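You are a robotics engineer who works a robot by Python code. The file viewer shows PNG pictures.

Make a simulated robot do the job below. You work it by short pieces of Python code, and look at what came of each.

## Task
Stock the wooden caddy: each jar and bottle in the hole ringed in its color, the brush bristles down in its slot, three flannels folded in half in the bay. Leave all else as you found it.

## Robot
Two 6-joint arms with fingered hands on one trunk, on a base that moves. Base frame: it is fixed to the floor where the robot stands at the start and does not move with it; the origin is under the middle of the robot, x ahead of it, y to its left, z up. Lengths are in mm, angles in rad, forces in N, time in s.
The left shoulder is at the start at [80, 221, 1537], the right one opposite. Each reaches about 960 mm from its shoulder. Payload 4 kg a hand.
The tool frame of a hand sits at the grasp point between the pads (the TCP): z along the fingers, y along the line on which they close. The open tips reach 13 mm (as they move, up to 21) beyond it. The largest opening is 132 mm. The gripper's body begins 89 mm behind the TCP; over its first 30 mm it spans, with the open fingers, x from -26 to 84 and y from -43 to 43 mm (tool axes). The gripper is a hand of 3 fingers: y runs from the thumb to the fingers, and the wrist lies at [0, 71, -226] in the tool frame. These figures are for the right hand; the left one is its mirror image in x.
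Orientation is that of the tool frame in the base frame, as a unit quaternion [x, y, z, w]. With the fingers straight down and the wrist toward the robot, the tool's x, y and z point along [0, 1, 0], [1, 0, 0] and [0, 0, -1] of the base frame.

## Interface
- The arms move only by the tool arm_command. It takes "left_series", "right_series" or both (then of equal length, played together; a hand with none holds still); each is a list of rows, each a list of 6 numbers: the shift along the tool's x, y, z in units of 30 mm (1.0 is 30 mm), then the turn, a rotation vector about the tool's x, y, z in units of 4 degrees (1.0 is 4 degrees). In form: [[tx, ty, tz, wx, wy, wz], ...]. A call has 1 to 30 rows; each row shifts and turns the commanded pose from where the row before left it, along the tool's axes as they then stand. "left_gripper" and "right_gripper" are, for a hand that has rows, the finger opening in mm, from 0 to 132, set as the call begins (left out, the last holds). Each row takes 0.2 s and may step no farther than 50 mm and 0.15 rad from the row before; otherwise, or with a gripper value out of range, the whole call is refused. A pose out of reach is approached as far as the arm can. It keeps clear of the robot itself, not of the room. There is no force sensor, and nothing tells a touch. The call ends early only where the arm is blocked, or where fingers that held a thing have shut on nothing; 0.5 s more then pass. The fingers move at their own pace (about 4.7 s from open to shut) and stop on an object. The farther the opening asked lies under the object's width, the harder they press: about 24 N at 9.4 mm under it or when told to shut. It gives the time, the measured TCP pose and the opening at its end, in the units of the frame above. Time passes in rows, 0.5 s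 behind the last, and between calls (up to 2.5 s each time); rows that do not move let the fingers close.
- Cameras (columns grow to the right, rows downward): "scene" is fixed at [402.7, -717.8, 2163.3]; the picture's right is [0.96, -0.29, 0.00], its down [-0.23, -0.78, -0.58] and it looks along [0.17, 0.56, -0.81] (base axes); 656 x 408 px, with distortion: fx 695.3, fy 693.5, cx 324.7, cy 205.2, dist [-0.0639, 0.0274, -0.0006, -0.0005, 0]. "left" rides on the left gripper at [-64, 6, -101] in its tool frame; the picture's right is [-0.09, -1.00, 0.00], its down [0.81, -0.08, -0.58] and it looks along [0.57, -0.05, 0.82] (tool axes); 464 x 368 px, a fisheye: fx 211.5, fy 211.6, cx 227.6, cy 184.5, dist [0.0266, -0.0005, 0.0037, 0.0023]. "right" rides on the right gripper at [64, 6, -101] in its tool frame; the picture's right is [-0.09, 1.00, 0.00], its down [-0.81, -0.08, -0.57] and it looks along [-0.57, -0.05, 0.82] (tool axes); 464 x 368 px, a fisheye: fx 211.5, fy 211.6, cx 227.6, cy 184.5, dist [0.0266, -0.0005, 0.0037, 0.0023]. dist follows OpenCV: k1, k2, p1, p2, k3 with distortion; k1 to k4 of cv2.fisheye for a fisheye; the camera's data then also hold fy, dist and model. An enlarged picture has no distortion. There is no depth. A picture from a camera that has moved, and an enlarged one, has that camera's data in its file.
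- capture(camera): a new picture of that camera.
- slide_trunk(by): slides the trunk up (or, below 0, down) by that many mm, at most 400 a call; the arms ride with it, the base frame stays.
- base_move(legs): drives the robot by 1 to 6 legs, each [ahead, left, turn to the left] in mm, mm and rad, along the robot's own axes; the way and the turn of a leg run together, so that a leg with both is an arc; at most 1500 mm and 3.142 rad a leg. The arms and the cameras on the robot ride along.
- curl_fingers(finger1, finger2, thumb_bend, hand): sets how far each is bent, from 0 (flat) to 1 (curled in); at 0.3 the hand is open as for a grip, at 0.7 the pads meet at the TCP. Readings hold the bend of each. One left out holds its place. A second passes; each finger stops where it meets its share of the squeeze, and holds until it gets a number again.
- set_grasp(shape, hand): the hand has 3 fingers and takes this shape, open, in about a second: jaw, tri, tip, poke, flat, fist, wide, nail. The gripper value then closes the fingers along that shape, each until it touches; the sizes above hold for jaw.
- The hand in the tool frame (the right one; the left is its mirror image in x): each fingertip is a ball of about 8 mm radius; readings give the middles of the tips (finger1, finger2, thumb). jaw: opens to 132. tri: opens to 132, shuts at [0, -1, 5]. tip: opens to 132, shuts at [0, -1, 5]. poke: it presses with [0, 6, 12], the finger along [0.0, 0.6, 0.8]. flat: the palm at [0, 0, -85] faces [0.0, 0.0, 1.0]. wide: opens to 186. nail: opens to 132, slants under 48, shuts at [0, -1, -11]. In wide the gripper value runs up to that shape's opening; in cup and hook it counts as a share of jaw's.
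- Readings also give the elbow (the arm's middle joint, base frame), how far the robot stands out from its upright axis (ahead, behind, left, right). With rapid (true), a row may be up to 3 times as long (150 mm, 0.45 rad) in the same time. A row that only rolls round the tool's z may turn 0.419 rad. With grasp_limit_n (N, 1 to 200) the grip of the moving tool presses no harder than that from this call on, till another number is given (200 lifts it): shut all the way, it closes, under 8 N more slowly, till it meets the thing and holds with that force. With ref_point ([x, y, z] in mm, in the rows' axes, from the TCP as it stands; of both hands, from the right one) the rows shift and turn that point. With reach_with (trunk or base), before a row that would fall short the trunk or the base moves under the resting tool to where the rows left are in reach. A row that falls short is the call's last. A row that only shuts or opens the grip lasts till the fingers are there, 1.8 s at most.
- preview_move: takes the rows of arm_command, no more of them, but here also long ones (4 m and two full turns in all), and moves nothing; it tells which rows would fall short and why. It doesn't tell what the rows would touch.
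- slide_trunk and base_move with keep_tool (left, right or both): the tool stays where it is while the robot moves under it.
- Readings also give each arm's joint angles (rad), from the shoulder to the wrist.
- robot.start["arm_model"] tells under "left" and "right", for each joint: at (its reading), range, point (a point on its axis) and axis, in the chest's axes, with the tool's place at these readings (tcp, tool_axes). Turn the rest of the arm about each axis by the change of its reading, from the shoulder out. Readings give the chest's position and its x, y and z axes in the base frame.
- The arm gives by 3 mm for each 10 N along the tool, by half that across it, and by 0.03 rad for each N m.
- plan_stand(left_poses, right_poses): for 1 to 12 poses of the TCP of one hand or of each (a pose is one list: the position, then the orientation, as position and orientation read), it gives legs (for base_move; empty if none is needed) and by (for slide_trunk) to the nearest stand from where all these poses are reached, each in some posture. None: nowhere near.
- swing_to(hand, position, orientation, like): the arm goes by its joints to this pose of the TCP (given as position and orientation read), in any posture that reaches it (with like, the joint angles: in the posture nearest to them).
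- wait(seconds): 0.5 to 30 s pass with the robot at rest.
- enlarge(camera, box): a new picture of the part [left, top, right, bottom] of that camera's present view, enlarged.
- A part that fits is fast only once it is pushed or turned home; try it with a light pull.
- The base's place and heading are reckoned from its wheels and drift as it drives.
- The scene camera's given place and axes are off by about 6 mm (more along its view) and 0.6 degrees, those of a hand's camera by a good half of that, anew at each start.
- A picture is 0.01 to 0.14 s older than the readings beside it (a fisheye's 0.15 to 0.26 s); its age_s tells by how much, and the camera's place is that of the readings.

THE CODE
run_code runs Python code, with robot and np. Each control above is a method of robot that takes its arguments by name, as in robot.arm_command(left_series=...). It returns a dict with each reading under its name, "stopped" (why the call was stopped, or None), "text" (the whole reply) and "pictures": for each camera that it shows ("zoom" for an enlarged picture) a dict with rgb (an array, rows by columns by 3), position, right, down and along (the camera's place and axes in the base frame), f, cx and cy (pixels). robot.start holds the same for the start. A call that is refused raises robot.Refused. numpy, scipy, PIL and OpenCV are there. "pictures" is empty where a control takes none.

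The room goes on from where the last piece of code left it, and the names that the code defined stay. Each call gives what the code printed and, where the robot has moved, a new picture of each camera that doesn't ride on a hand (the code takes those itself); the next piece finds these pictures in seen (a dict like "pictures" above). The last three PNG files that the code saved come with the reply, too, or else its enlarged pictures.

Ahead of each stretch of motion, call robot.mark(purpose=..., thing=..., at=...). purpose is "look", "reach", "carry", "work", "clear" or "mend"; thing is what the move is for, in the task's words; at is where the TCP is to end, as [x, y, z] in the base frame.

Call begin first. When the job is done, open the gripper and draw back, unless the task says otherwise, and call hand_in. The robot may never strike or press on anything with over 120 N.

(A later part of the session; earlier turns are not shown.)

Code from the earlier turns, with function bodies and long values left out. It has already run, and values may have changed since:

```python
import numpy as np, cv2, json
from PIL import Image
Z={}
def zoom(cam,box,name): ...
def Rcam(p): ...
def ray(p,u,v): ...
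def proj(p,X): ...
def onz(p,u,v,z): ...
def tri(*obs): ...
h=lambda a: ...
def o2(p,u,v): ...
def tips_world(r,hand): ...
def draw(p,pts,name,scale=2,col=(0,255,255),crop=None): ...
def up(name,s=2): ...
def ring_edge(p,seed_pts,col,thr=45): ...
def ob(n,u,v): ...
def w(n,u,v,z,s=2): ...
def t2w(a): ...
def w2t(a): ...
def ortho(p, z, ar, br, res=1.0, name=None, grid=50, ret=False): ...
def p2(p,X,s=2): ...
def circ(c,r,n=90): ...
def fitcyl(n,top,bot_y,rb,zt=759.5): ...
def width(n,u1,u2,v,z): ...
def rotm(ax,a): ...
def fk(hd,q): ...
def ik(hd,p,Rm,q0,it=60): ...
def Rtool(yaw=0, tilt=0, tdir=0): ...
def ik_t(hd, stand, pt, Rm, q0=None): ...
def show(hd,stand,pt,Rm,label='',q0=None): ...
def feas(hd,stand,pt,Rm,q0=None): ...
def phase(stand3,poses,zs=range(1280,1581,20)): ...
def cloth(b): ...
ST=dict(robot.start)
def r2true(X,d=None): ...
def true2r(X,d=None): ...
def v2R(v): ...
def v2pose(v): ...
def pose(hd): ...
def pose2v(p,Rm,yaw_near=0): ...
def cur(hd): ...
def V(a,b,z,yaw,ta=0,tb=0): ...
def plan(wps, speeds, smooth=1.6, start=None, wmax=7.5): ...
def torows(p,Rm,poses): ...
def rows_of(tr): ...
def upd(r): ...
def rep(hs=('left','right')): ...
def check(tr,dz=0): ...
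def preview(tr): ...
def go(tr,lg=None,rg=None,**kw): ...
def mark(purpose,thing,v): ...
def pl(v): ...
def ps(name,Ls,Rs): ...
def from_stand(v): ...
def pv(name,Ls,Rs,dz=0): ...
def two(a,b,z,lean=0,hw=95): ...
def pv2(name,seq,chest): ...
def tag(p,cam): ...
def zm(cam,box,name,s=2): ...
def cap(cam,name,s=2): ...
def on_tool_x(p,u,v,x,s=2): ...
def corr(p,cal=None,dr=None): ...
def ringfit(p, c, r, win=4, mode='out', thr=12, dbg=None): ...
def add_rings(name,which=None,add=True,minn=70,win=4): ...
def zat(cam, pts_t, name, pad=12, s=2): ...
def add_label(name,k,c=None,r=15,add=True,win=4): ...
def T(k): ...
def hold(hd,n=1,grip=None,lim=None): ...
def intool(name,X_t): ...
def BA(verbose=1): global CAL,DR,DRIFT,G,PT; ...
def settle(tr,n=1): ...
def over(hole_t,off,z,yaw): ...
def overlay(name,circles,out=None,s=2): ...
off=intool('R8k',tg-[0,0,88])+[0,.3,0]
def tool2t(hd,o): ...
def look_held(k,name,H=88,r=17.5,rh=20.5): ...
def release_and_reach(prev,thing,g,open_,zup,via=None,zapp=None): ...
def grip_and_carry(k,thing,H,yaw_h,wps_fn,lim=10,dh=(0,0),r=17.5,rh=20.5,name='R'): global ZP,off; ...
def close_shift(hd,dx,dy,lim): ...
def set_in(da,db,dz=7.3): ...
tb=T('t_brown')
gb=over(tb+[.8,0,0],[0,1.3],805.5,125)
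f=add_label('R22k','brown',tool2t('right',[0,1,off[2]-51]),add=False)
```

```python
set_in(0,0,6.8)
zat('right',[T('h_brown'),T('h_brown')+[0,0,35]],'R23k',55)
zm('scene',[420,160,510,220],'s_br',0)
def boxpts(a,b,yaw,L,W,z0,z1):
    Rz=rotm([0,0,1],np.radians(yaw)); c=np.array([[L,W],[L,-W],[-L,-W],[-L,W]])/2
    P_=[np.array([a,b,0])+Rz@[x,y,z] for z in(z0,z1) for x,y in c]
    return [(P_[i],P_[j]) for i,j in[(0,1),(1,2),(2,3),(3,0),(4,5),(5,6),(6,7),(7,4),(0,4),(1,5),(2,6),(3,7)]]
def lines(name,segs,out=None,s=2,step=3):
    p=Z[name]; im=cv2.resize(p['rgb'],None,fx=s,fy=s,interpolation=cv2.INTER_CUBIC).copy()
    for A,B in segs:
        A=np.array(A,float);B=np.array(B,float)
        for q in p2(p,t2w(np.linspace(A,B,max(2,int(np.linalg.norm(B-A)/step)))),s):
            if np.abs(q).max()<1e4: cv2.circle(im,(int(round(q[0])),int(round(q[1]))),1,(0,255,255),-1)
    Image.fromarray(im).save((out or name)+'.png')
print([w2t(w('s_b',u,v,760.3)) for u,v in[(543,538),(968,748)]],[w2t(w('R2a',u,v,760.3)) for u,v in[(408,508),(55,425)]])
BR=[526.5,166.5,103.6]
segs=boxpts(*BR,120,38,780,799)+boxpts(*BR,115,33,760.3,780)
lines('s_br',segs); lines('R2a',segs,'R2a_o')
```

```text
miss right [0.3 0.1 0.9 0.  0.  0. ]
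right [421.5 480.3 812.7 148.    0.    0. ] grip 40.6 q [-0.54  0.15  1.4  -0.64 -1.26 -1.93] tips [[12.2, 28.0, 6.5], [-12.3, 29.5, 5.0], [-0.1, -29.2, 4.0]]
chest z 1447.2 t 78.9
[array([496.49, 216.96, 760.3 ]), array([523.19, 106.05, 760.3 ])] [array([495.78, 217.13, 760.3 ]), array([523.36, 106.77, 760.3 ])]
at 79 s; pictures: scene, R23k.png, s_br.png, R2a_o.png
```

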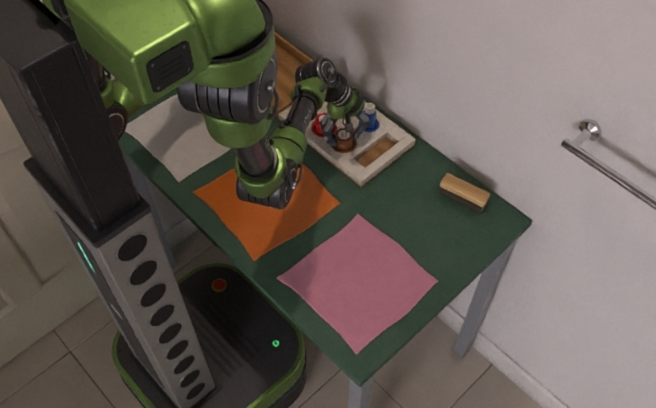

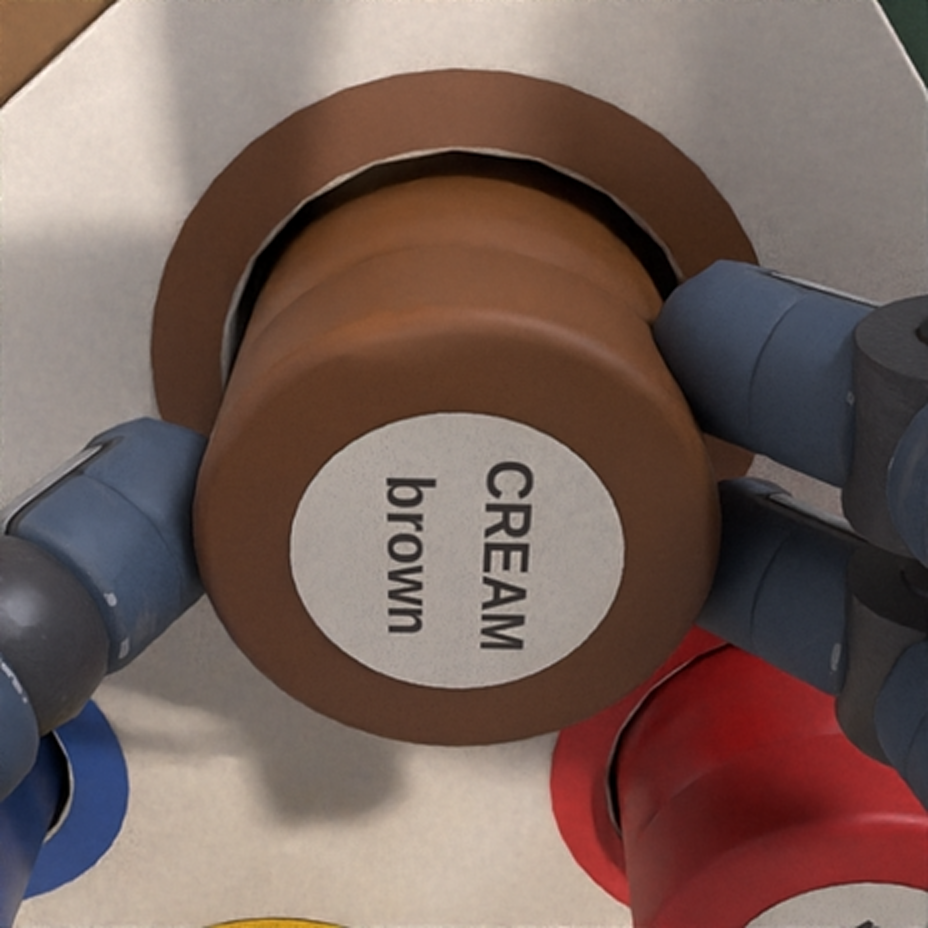

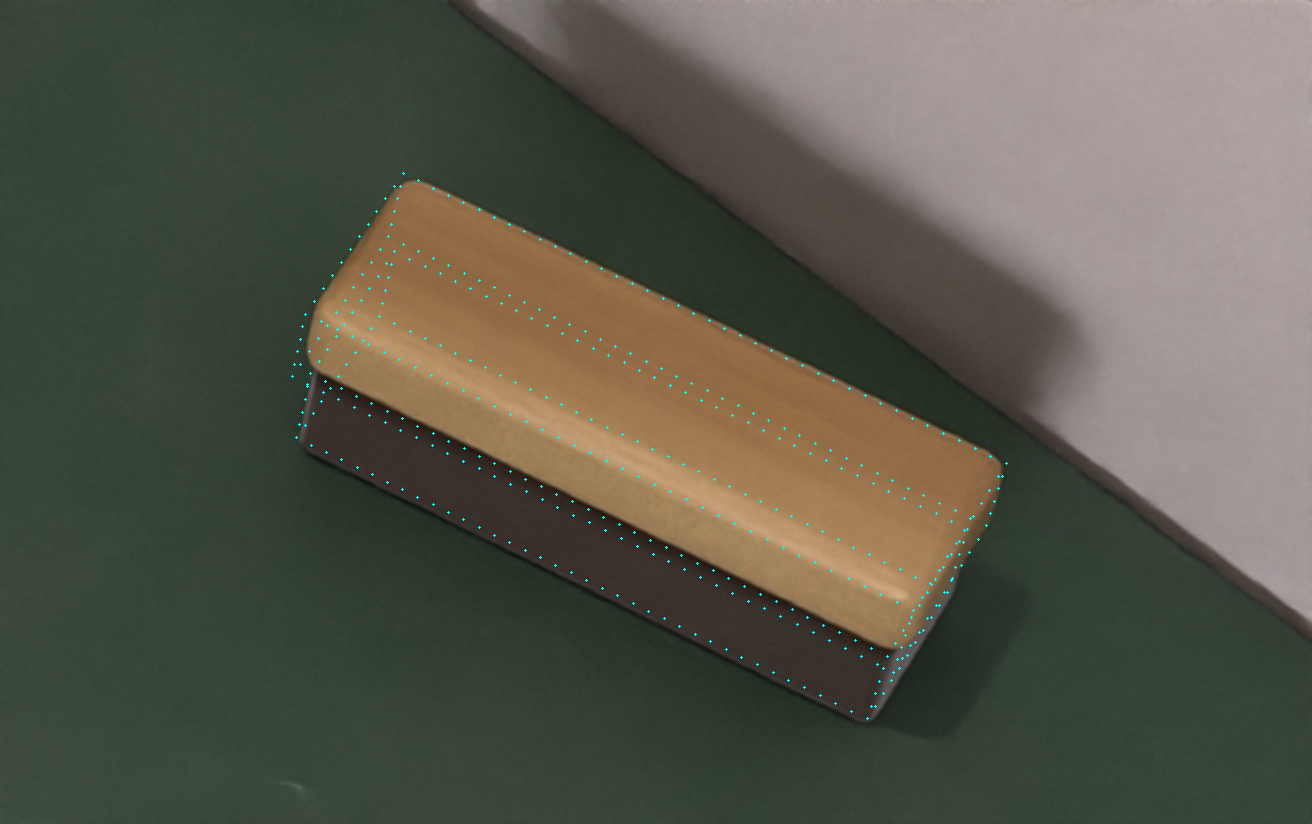

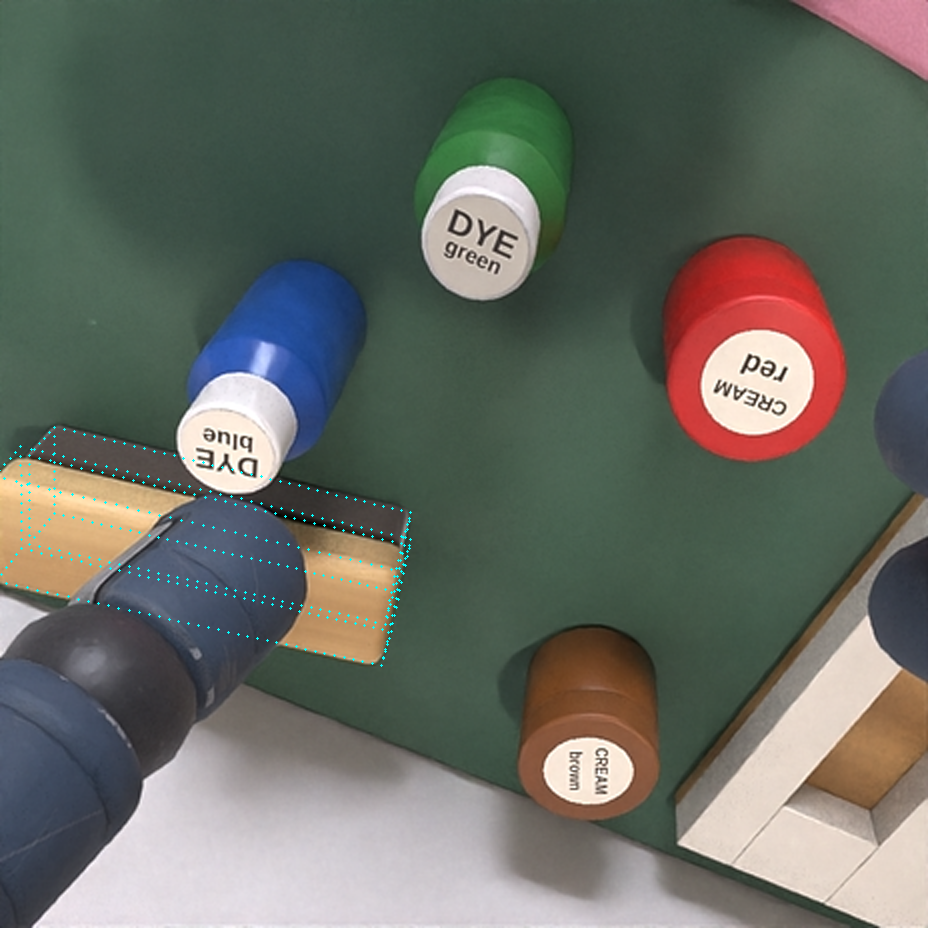

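```python
BR=[526.7,166.1,103.7]
g=over(np.array([BR[0]+.8,BR[1]-.3]),[0,-.3],795.8,BR[2])
c=cur('right')
tr=settle(plan({'right':[V(c[0],c[1]-3,862,146),V(g[0],g[1],845,g[3]),g]},[22,36,14]),2); check(tr)
r=robot.preview_move(**rows_of(tr)); assert 'every row' in r['text'],r['text']
mark('clear','brown jar',V(c[0],c[1],862,146)); hold('right',1,64)
mark('reach','brush',g); go(tr,rg=132); rep(['right'])
zat('right',[(540,106,800),(512,226,800),(495,217,760),(523,106,760),(550,170,800)],'R24k',20,0)
lines('R24k',boxpts(*BR,120,38,782,800)+boxpts(*BR,114,33,760.3,782))
```

```text
check right rows 19 err 0.0 margin (np.float64(0.62), 4, 4) end q [ 0.11  0.47  0.88 -0.71 -1.18 -1.7 ] wrist max a 511 b 518 elbow min z 1083
  miss right [-0.5 -0.2  0.8  0.2  0.   0.1]
right [526.9 165.9 796.6 103.9   0.    0.1] grip 131.9 q [ 0.11  0.45  0.93 -0.7  -1.2  -1.72] tips [[12.4, 73.8, 6.5], [-11.7, 74.0, 5.5], [0.4, -74.8, 5.2]]
chest z 1447.2 t 84.3
at 84 s; pictures: scene, R24k.png
```

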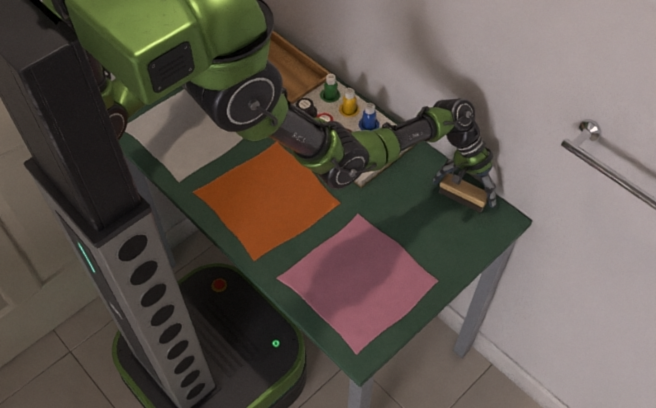

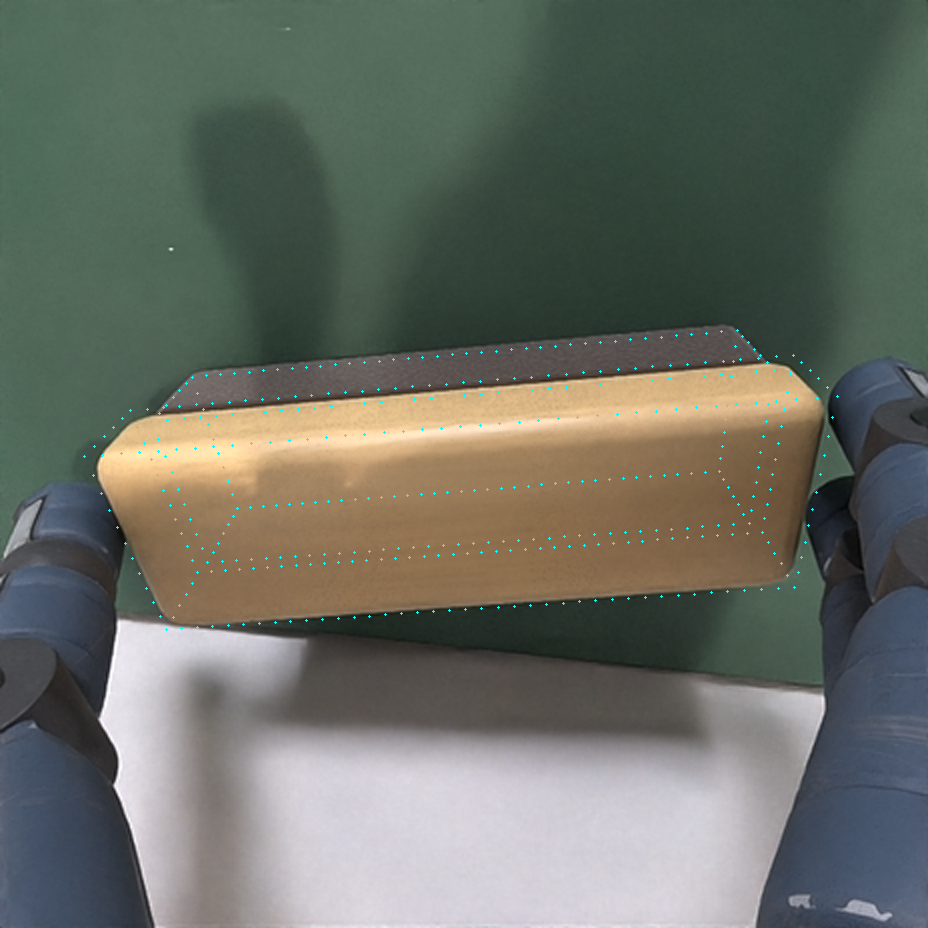

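```python
hold('right',1,0,12); rep(['right']); assert ST['right_grip_width']>110
c=cur('right'); ZP=c[2]
hb,hbl=T('h_brown'),T('h_blue'); cy=np.degrees(np.arctan2(*(hbl-hb)[1::-1]))
SL=np.array([464.8,407.2,786.8])
g=V(SL[0]+.8,SL[1]-.6,ZP+7.5,180.2)
tr=settle(plan({'right':[V(c[0]-4,c[1]+3,ZP+46,106),V(472,340,ZP+48,172),V(g[0],g[1],ZP+43,g[3]),g+[0,0,26,0,0,0]]},[24,36,30,10]),2); check(tr)
r=robot.preview_move(**rows_of(tr)); assert 'every row' in r['text'],r['text']
mark('carry','brush',g); go(tr); rep(['right'])
c=cur('right')
zat('right',[(400,385,787),(530,385,787),(400,430,830),(530,430,830)],'R25k',20,0)
slotsegs=boxpts(SL[0],SL[1],.2,125.7,43.6,786.8,786.8)
lines('R25k',slotsegs+boxpts(c[0],c[1],c[3],114,33,c[2]-(ZP-760.3),c[2]-(ZP-760.3))+boxpts(c[0],c[1],c[3],120,38,c[2]-(ZP-800),c[2]-(ZP-800)))
lines('s1_slot',slotsegs,'slot_o')
zm('scene',[335,110,425,180],'s25')
```

```text
right [526.9 165.9 796.8 103.9   0.    0.1] grip 121.0 q [ 0.11  0.45  0.93 -0.7  -1.2  -1.72] tips [[11.6, 68.3, 5.5], [-11.4, 68.4, 6.5], [1.1, -67.2, 5.3]]
chest z 1447.2 t 85.7
 check right rows 18 err 0.0 margin (np.float64(0.19), 5, 13) end q [-0.27  0.12  1.49 -0.21 -0.94 -2.81] wrist max a 509 b 406 elbow min z 1079
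  miss right [ 1.2  0.6 -1.3 -0.3  0.1 -0.4]
right [466.8 407.2 829.  179.9   0.1  -0.4] grip 121.0 q [-0.27  0.12  1.5  -0.23 -0.94 -2.8 ] tips [[11.6, 68.3, 5.5], [-11.4, 68.4, 6.5], [1.1, -67.2, 5.3]]
chest z 1447.2 t 89.3
at 89 s; pictures: scene, R25k.png, slot_o.png, s25.png
```

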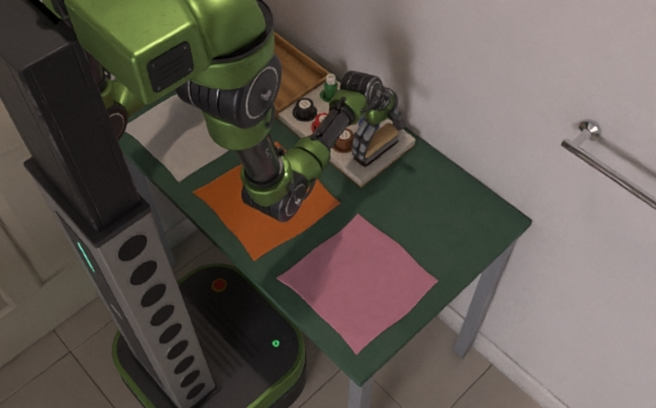

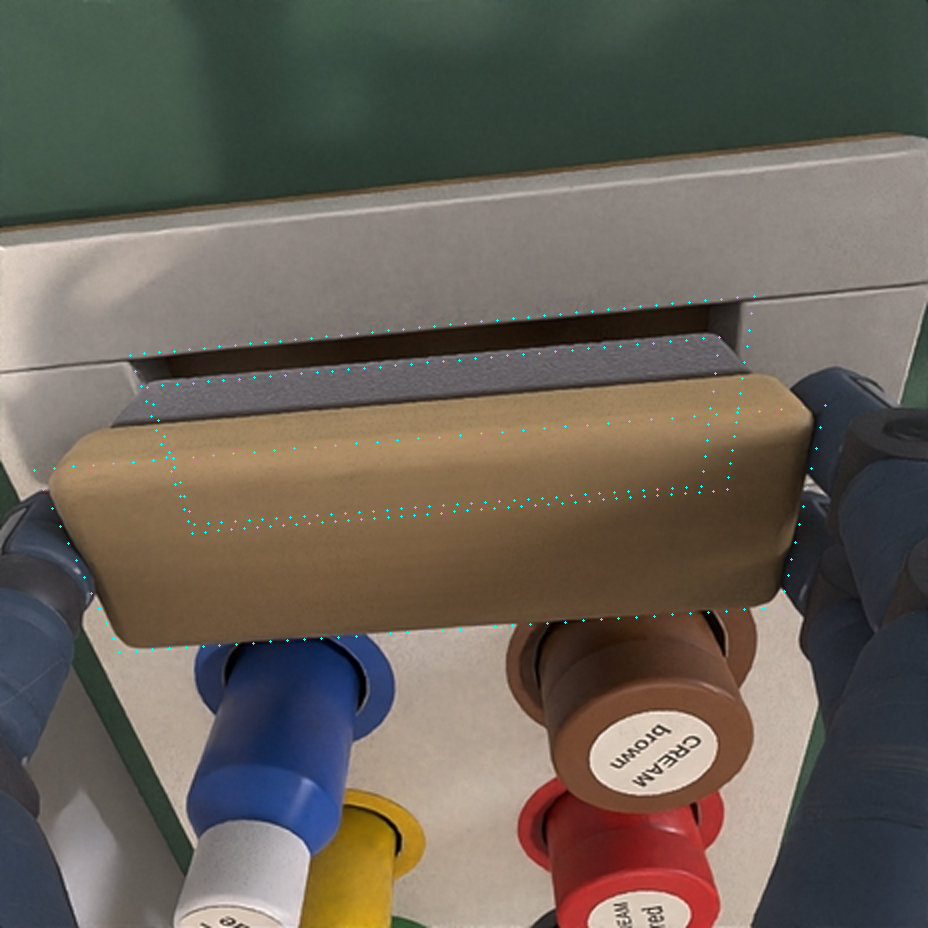

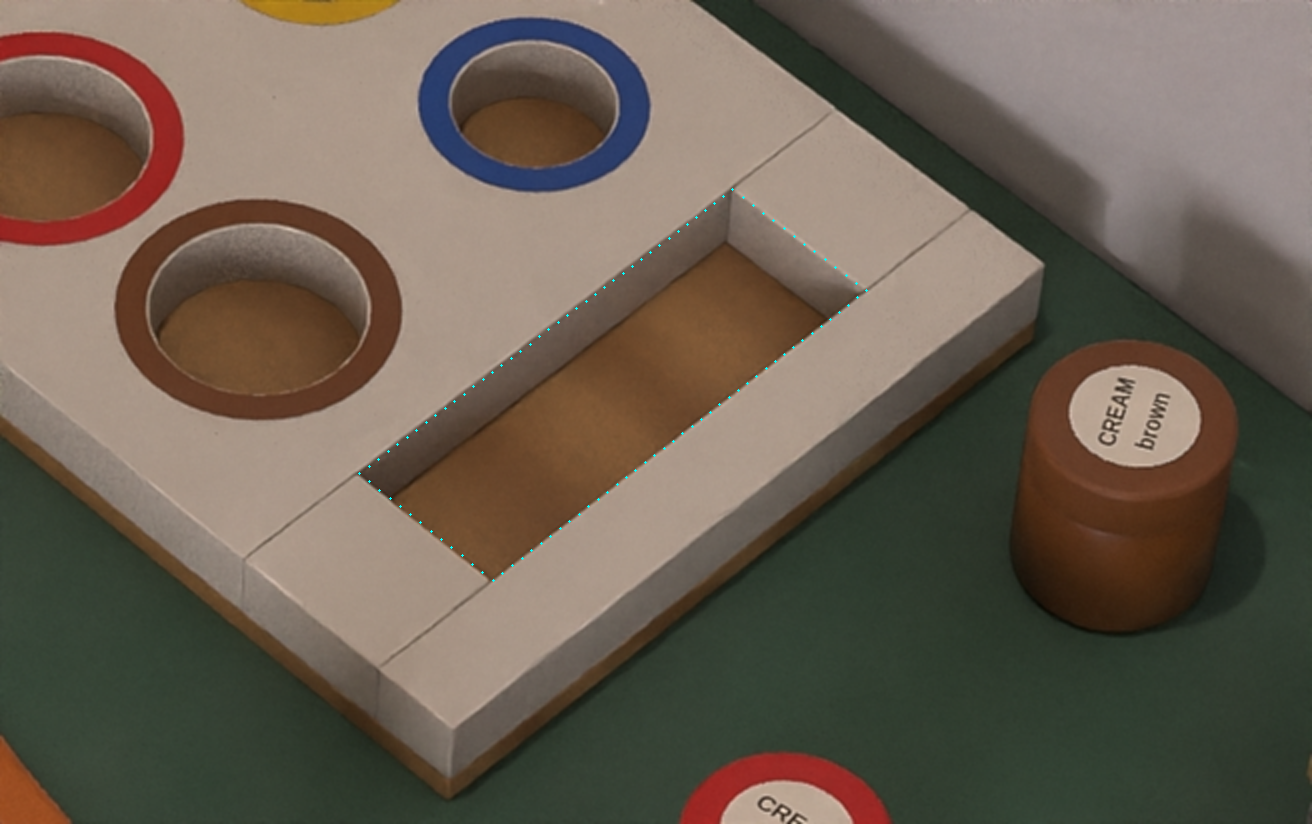

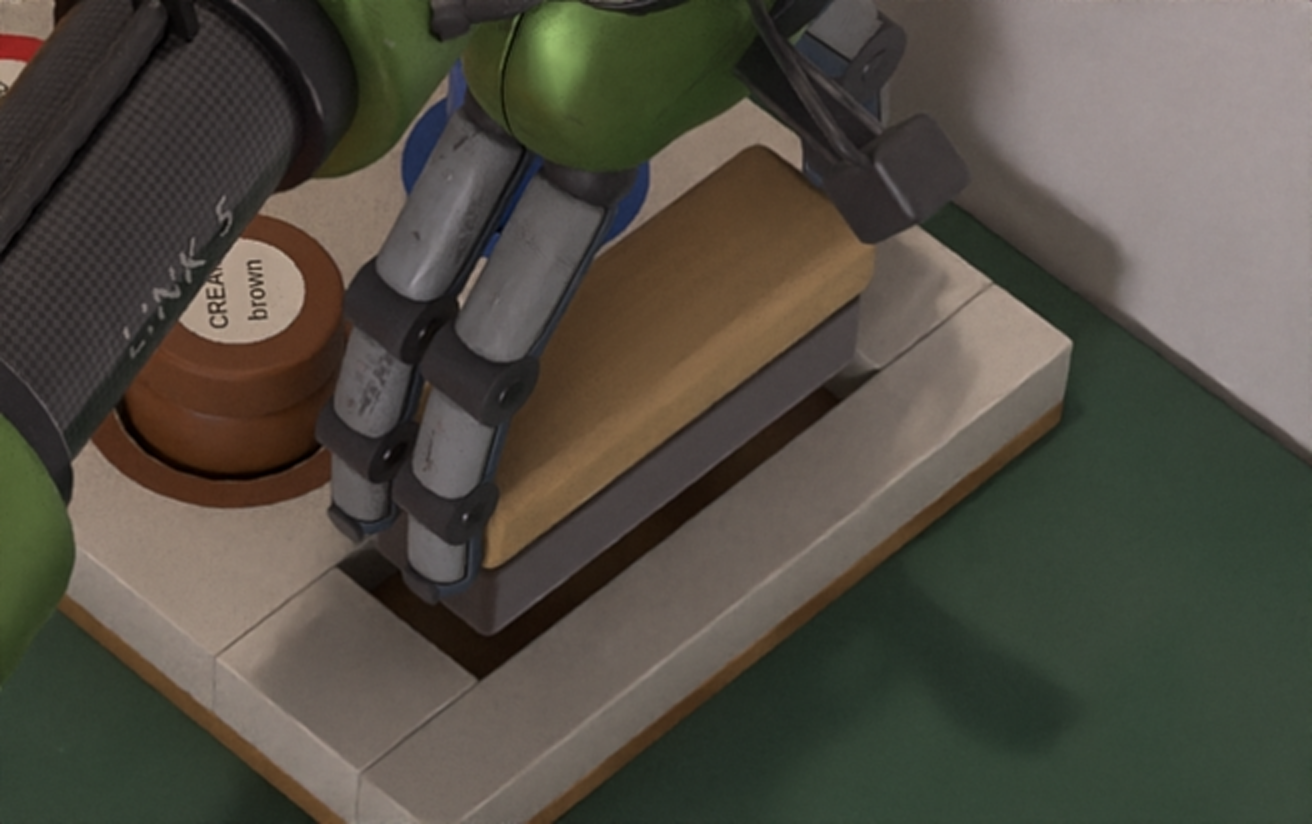

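```python
set_in(-.2,0,7.0)
mark('clear','brush',cur('right')+[0,0,60,0,0,0])
hold('right',1,132); rep(['right'])
zm('scene',[335,110,425,180],'s26')
for n in ['o_nl','o_nr','o_fl','o_fr','w_nl','w_nr','w_fr','p_nl','p_nr','p_fl','p_fr']: print(n,T(n))
ortho(Z['s1_o'],760.5,(0,340),(330,680),0.4,'oo.png',grid=20)
ortho(Z['s1_bay'],796,(340,600),(650,1030),0.35,'ob.png',grid=20)
```

```text
miss right [-0.  -0.2  0.9 -0.  -0.1  0.1]
right [466.6 407.  804.7 179.9   0.   -0.3] grip 121.0 q [-0.27  0.12  1.42 -0.24 -0.87 -2.78] tips [[12.3, 67.1, 5.2], [-12.6, 67.4, 6.2], [1.1, -67.2, 5.3]]
chest z 1447.2 t 90.6
right [466.3 406.8 803.7 179.9   0.1  -0.4] grip 131.3 q [-0.27  0.12  1.41 -0.24 -0.87 -2.78] tips [[11.9, 73.5, 4.8], [-11.6, 74.0, 3.8], [0.5, -75.2, 4.1]]
chest z 1447.2 t 91.8
o_nl [ 49.32 641.27 760.38]
o_nr [ 33.66 382.05 760.3 ]
o_fl [311.22 621.35 760.44]
o_fr [293.98 361.14 760.36]
w_nl [ 36.29 950.39 760.38]
w_nr [ 42.1  690.08 760.33]
w_fr [304.94 692.56 760.13]
p_nl [ 41.3  312.34 760.34]
p_nr [ 43.04  53.   760.27]
p_fl [303.57 311.14 760.42]
p_fr [305.85  51.56 760.41]
at 92 s; pictures: scene, s26.png, oo.png, ob.png
```

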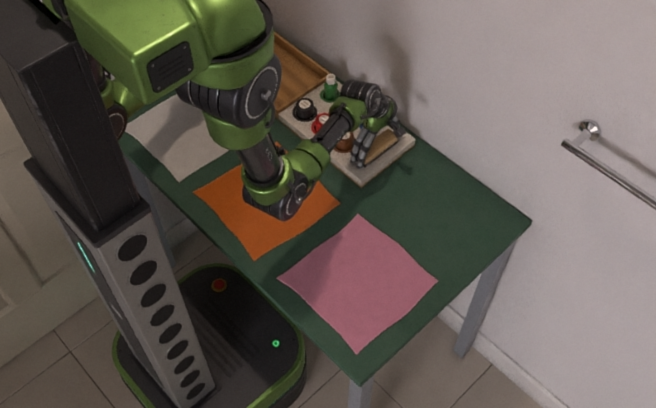

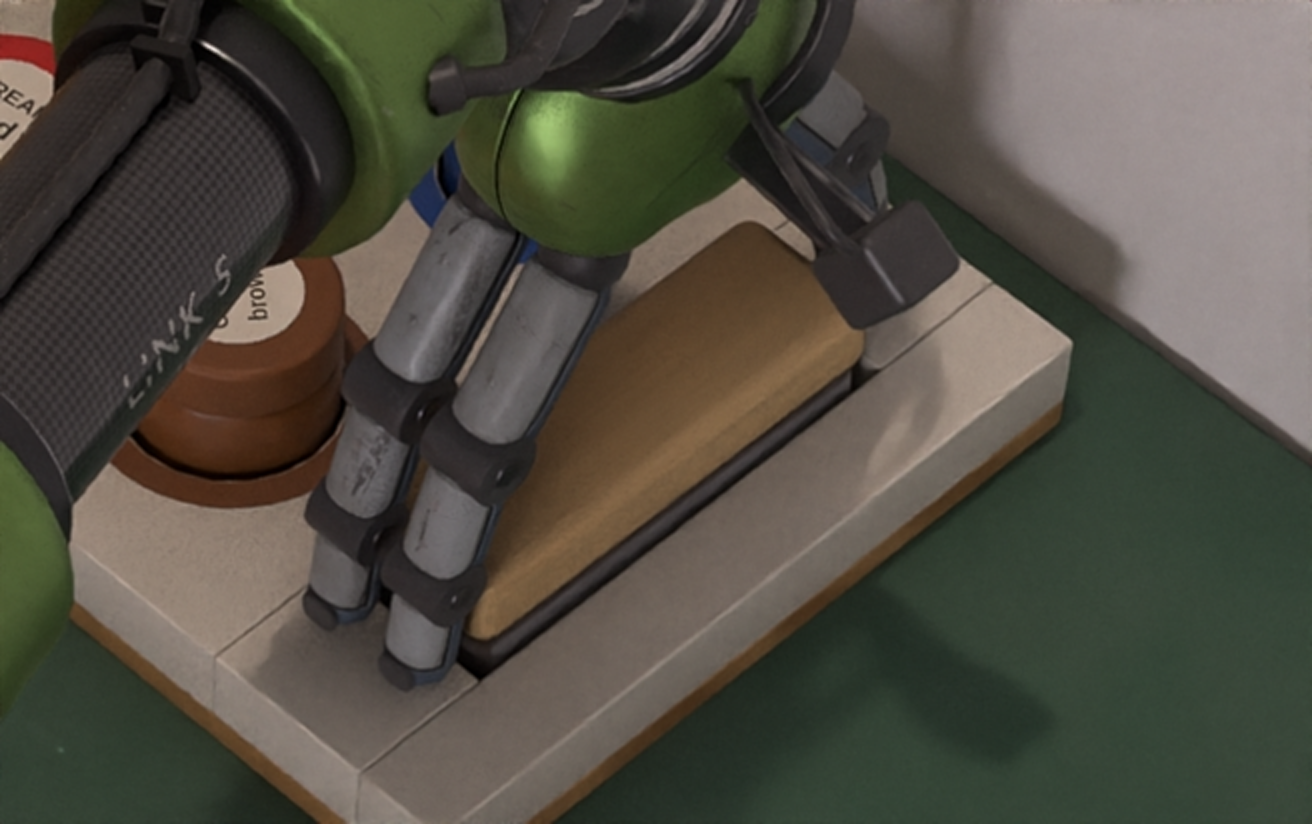

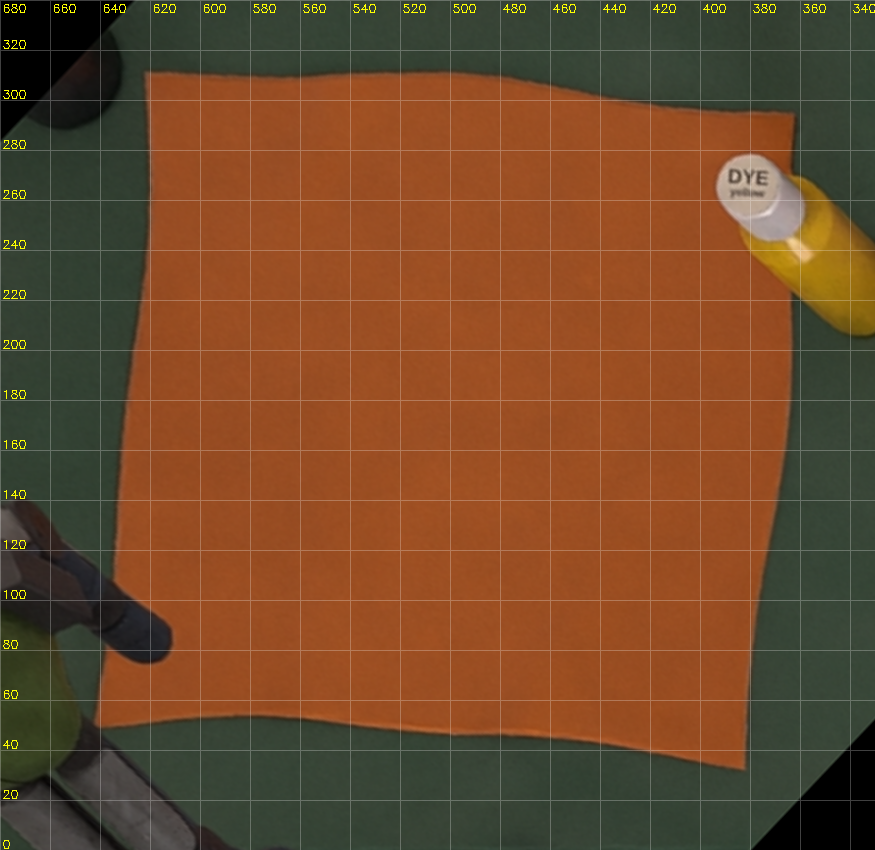

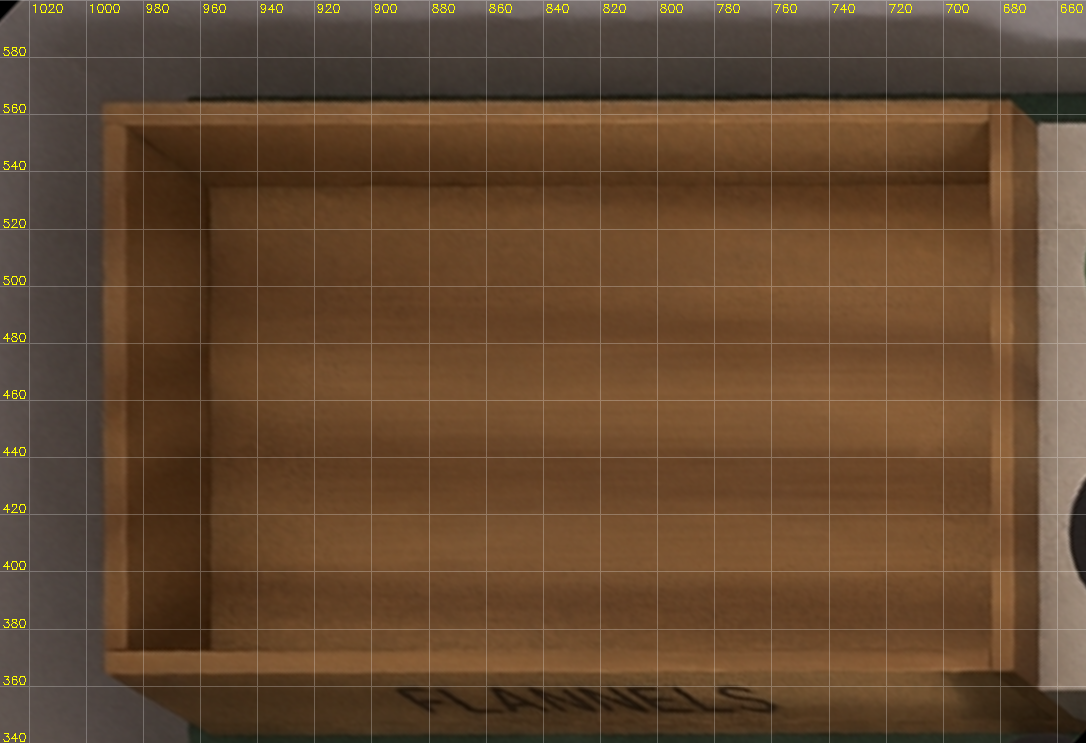

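```python
def pair(a,b,z,lean=0,hw=107,psi=0):
    s,c=np.sin(np.radians(psi)),np.cos(np.radians(psi))
    return V(a-s*hw,b+c*hw,z,psi,lean*c,lean*s),V(a+s*hw,b-c*hw,z,psi,lean*c,lean*s)
def wp2(seq): return {'left':[s[0] for s in seq],'right':[s[1] for s in seq]}
def shiftz(tr,dz): return {hd:np.array(v)+[0,0,dz,0,0,0] for hd,v in tr.items()}
def pvw(tr,label=''):
    r=robot.preview_move(**rows_of(tr)); print(label,' | '.join(l for l in r['text'].split('\n') if 'fingertips' not in l)[:700]); return 'every row' in r['text']
UP=63
s0={hd:cur(hd)+[0,0,UP,0,0,0] for hd in('left','right')}
OL,OR=pair(173.5,498,790,0,107,-4)
wl=[V(270,830,930,-120),V(225,740,835,-60),V(195,640,815,-15,8),OL]
wr=[V(370,385,865,150),V(260,365,835,70),V(190,385,815,12,8),OR]
tr=plan({'left':wl,'right':wr},[30,35,30,15],start=s0,wmax=8.2)
print(len(tr['left'])); check(shiftz(tr,-UP)); pvw(shiftz(tr,-UP))
# later legs, previewed in long rows
base={hd:[tr[hd][k] for k in range(2,len(tr[hd]),4)] for hd in tr}
seq=[pair(173.5,498,772,0,107,-4),pair(180,498,830,8,107,-4),pair(260,520,930,33,107,-2),pair(380,680,990,38),pair(520,834,995,38)]
seq2=[pair(520,834,885,35),pair(490,834,860,33),pair(440,834,803,28)]
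t2={hd:np.vstack([shiftz(base,-UP)[hd],shiftz(wp2(seq),-UP)[hd],shiftz(wp2(seq2),-UP+100)[hd]]) for hd in tr}
check({hd:t2[hd][len(base[hd]):] for hd in t2}); pvw(t2)
```

```text
26
 check left rows 26 err 7.9 margin (np.float64(0.0), 4, 16) end q [-0.47 -0.16  1.49  0.27 -1.97  0.42] wrist max a 260 b 795 elbow min z 1071
 check right rows 26 err 13.8 margin (np.float64(0.0), 4, 15) end q [-0.35 -0.24  1.56  0.29 -1.96  0.45] wrist max a 387 b 442 elbow min z 1070
 left hand would fall short: row 18 (row 18: joint 5 at its end (1 is at the shoulder); short by 8.0 mm and 0.052 rad; another posture of the arm reaches the last pose; with reach_with the robot looks for a place from which the rows are in reach) | right hand would fall short: row 17, 18 (row 17: joint 5 at its end (1 is at the shoulder); short by 6.0 mm and 0.07 rad; another posture of the arm reaches the last pose; with reach_with the robot looks for a place from which the rows are in reach)
 check left rows 8 err 0.0 margin (np.float64(0.04), 4, 1) end q [ 0.46  0.22  1.41 -0.1  -1.82 -0.48] wrist max a 449 b 941 elbow min z 1071
 check right rows 8 err 0.0 margin (np.float64(0.07), 4, 1) end q [-0.81  0.72  0.6   0.15 -1.47  0.78] wrist max a 449 b 727 elbow min z 1073
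 left hand would fall short: row 5, 6 (row 5: joint 5 at its end (1 is at the shoulder); short by 22.0 mm and 0.157 rad; another posture of the arm reaches the last pose; with reach_with the robot looks for a place from which the rows are in reach) | right hand would fall short: row 5, 6 (row 5: joint 5 at its end (1 is at the shoulder); short by 26.0 mm and 0.349 rad; another posture of the arm reaches the last pose; with reach_with the robot looks for a place from which the rows are in reach)
at 92 s; pictures: scene
```

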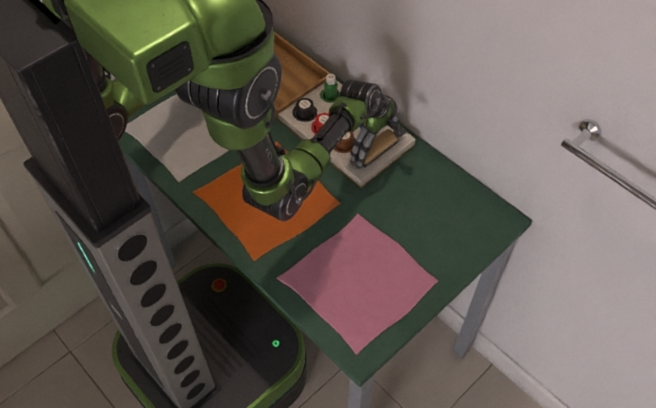

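```python
UP=85
s0={hd:cur(hd)+[0,0,UP,0,0,0] for hd in('left','right')}
OL,OR=pair(173.5,498,788,0,107,-4)
wl=[V(270,825,925,-120),V(225,740,835,-65,6),V(195,640,812,-15,12),OL]
wr=[V(365,385,870,150),V(260,365,830,70,6),V(190,385,812,12,12),OR]
tr=plan({'left':wl,'right':wr},[30,35,30,15],start=s0,wmax=8.2)
print(len(tr['left'])); check(shiftz(tr,-UP)); ok=pvw(shiftz(tr,-UP))
base={hd:[tr[hd][k] for k in range(2,len(tr[hd]),3)] for hd in tr}
seq=[pair(173.5,498,772,0,107,-4),pair(178,498,830,10,107,-4),pair(260,520,930,33,107,-2),pair(380,680,995,38),pair(520,834,1000,38)]
seq2=[pair(520,834,885,35),pair(490,834,860,33),pair(440,834,803,28)]
t2={hd:np.vstack([shiftz(base,-UP)[hd],shiftz(wp2(seq),-UP)[hd],shiftz(wp2(seq2),-UP+108)[hd]]) for hd in tr}
check({hd:t2[hd][len(base[hd]):] for hd in t2}); pvw(t2)
```

```text
26
 check left rows 26 err 0.0 margin (np.float64(0.1), 4, 25) end q [-0.47 -0.14  1.39  0.27 -1.9   0.4 ] wrist max a 252 b 794 elbow min z 1071
 check right rows 26 err 0.0 margin (np.float64(0.1), 4, 18) end q [-0.35 -0.21  1.46  0.28 -1.89  0.42] wrist max a 387 b 442 elbow min z 1070
 every row is in reach
 check left rows 8 err 0.0 margin (np.float64(0.12), 4, 3) end q [ 0.46  0.22  1.37 -0.1  -1.78 -0.47] wrist max a 449 b 941 elbow min z 1071
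 check right rows 8 err 0.0 margin (np.float64(0.15), 4, 3) end q [-0.81  0.77  0.47  0.15 -1.39  0.77] wrist max a 449 b 727 elbow min z 1072
 every row is in reach
at 92 s; pictures: scene
```

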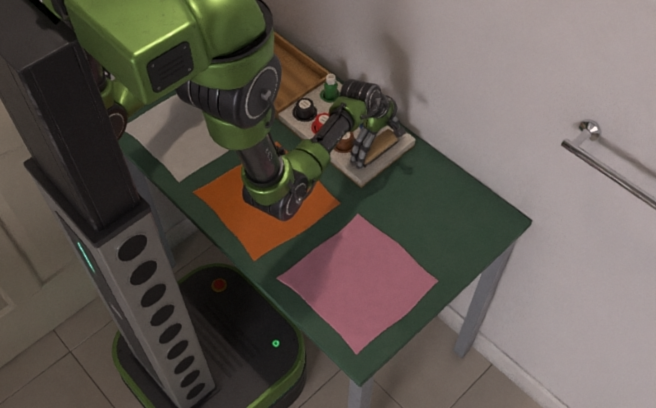

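```python
upd(robot.slide_trunk(by=UP))
tr=settle(plan({'left':wl,'right':wr},[30,35,30,15],wmax=8.2),2)
assert pvw(tr)
mark('reach','orange flannel',OR)
go(tr,lg=50,rg=50); rep()
cap('left','L27'); cap('right','R27'); zm('scene',[185,120,375,270],'s27')
```

```text
every row is in reach
  miss left [-1.9  0.3  1.8 -0.2 -0.2 -0.3]
  miss right [-0.3  0.4  1.2  0.2 -0.1  0.1]
left [179.1 605.1 789.8  -4.2  -0.2  -0.3] grip 51.2 q [-0.47 -0.15  1.41  0.27 -1.91  0.4 ] tips [[-12.0, 33.0, 4.4], [12.8, 33.5, 4.7], [0.7, -35.4, 4.2]]
right [165.8 391.6 789.2  -3.8  -0.1   0.1] grip 50.1 q [-0.36 -0.22  1.48  0.28 -1.89  0.42] tips [[11.9, 34.0, 5.1], [-12.0, 33.2, 6.1], [0.3, -34.5, 3.8]]
chest z 1532.3 t 99.6
at 100 s; pictures: scene, L27.png, R27.png, s27.png
```

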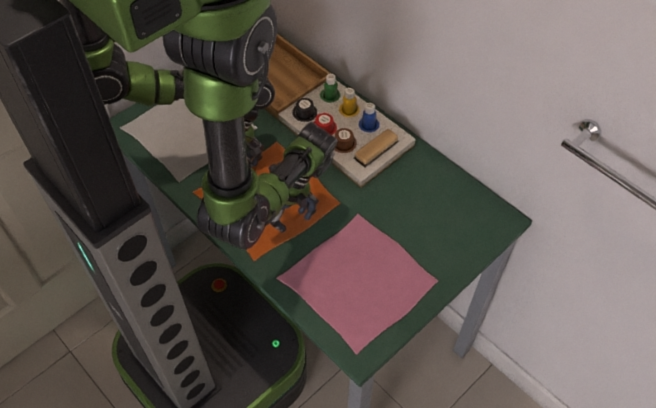

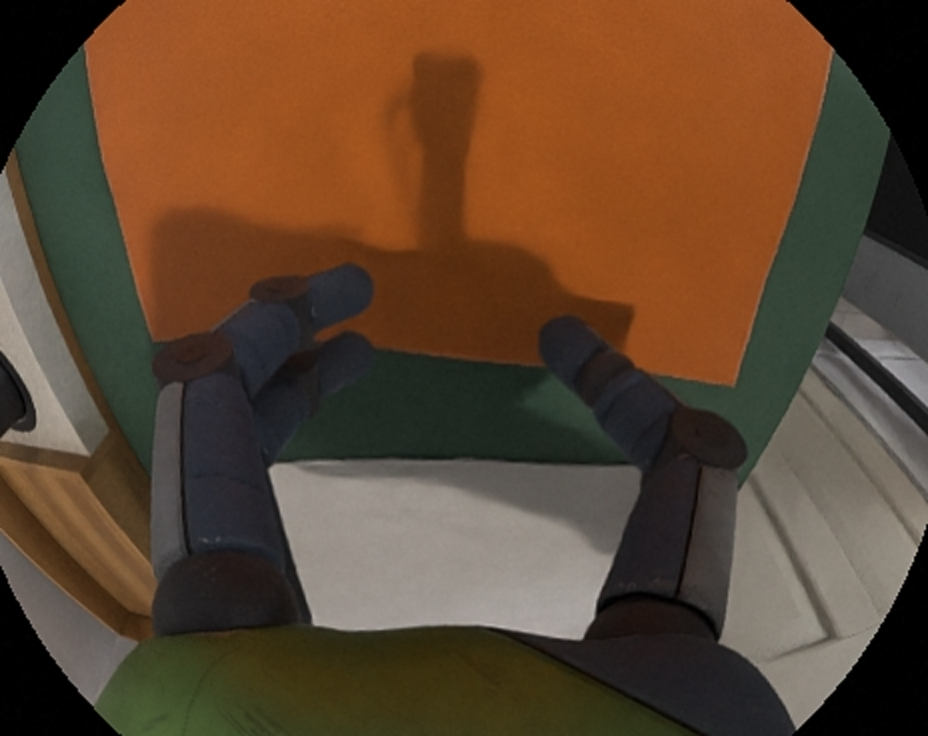

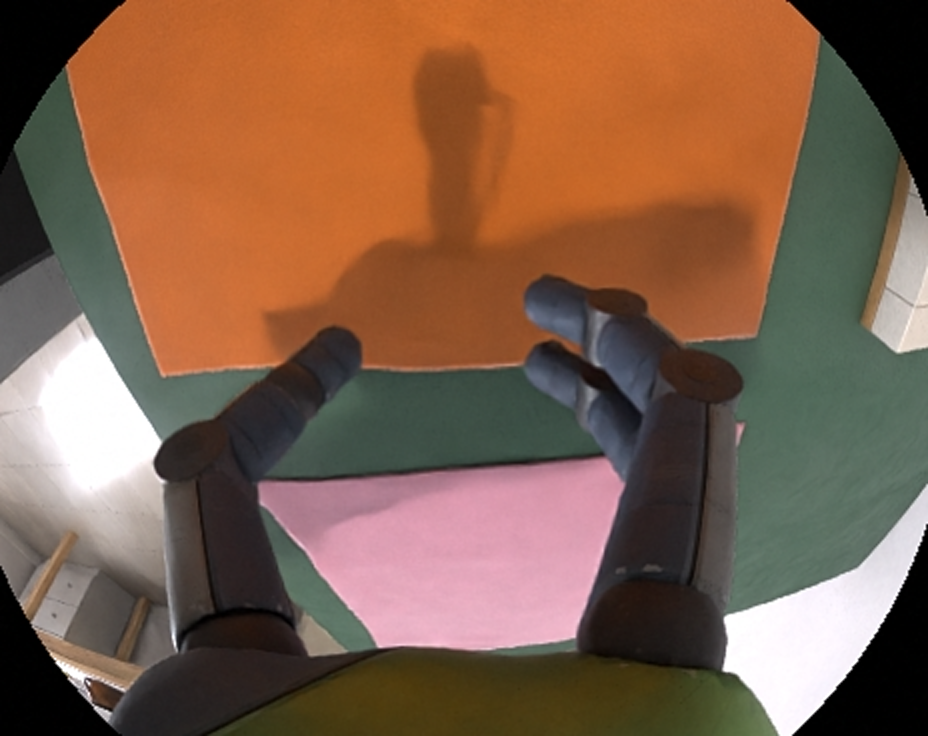

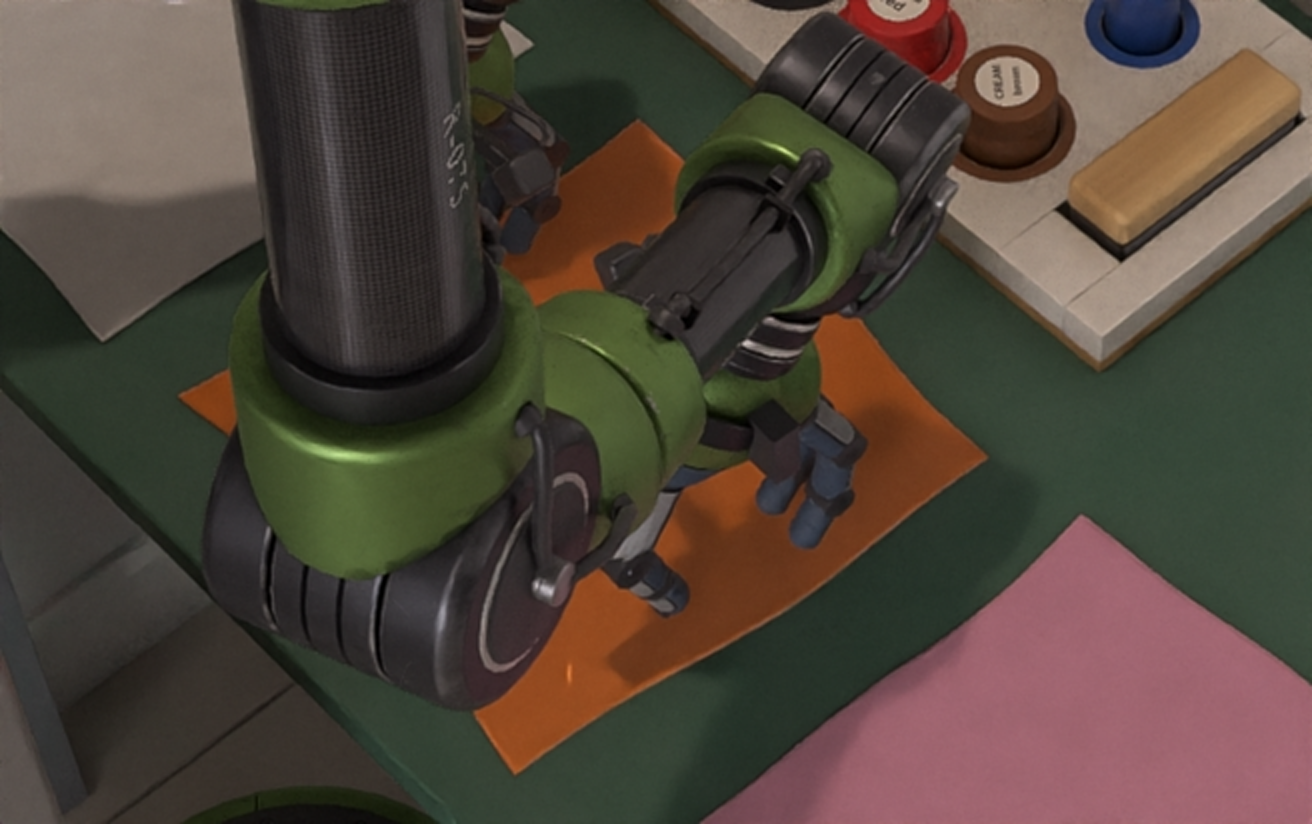

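```python
for n,k1,p1,k2,p2_ in [('L27','o_fl',(152,344),'o_nl',(736,385)),('R27','o_nr',(161,376),'o_fr',(758,337))]:
    A=w2t(w(n,*p1,760.3));B=w2t(w(n,*p2_,760.3)); s=np.linalg.norm(A-B)/np.linalg.norm(T(k1)-T(k2))
    zc=corr(Z[n])['position'][2]
    print(n,A,T(k1),B,T(k2),'cloth z as seen %.1f'%(zc-(zc-760.3)/s))
OL,OR=pair(173.5,498,772,0,107,-4)
tr=settle(plan({'left':[OL],'right':[OR]},6),1)
go(tr); rep()
zm('left',[140,90,330,240],'L28'); zm('right',[130,90,320,240],'R28')
```

```text
L27 [312.57 623.71 760.3 ] [311.22 621.35 760.44] [ 48.83 641.47 760.3 ] [ 49.32 641.27 760.38] cloth z as seen 761.2
R27 [ 33.95 384.46 760.3 ] [ 33.66 382.05 760.3 ] [295.08 364.24 760.3 ] [293.98 361.14 760.36] cloth z as seen 760.7
  miss left [-0.5  0.3  3.2 -0.2  0.1  0.2]
  miss right [ 0.   0.5  2.9 -0.2  0.2 -0. ]
left [180.5 605.1 775.2  -4.2   0.1   0.2] grip 49.3 q [-0.47 -0.13  1.34  0.26 -1.86  0.39] tips [[-11.4, 32.0, 5.6], [12.0, 32.8, 4.6], [0.7, -34.6, 5.0]]
right [166.1 391.8 774.9  -4.2   0.2  -0. ] grip 49.6 q [-0.36 -0.2   1.41  0.28 -1.84  0.42] tips [[11.9, 34.0, 5.1], [-11.7, 33.2, 5.5], [0.3, -34.5, 3.8]]
chest z 1532.5 t 101.4
at 101 s; pictures: scene, L28.png, R28.png
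```

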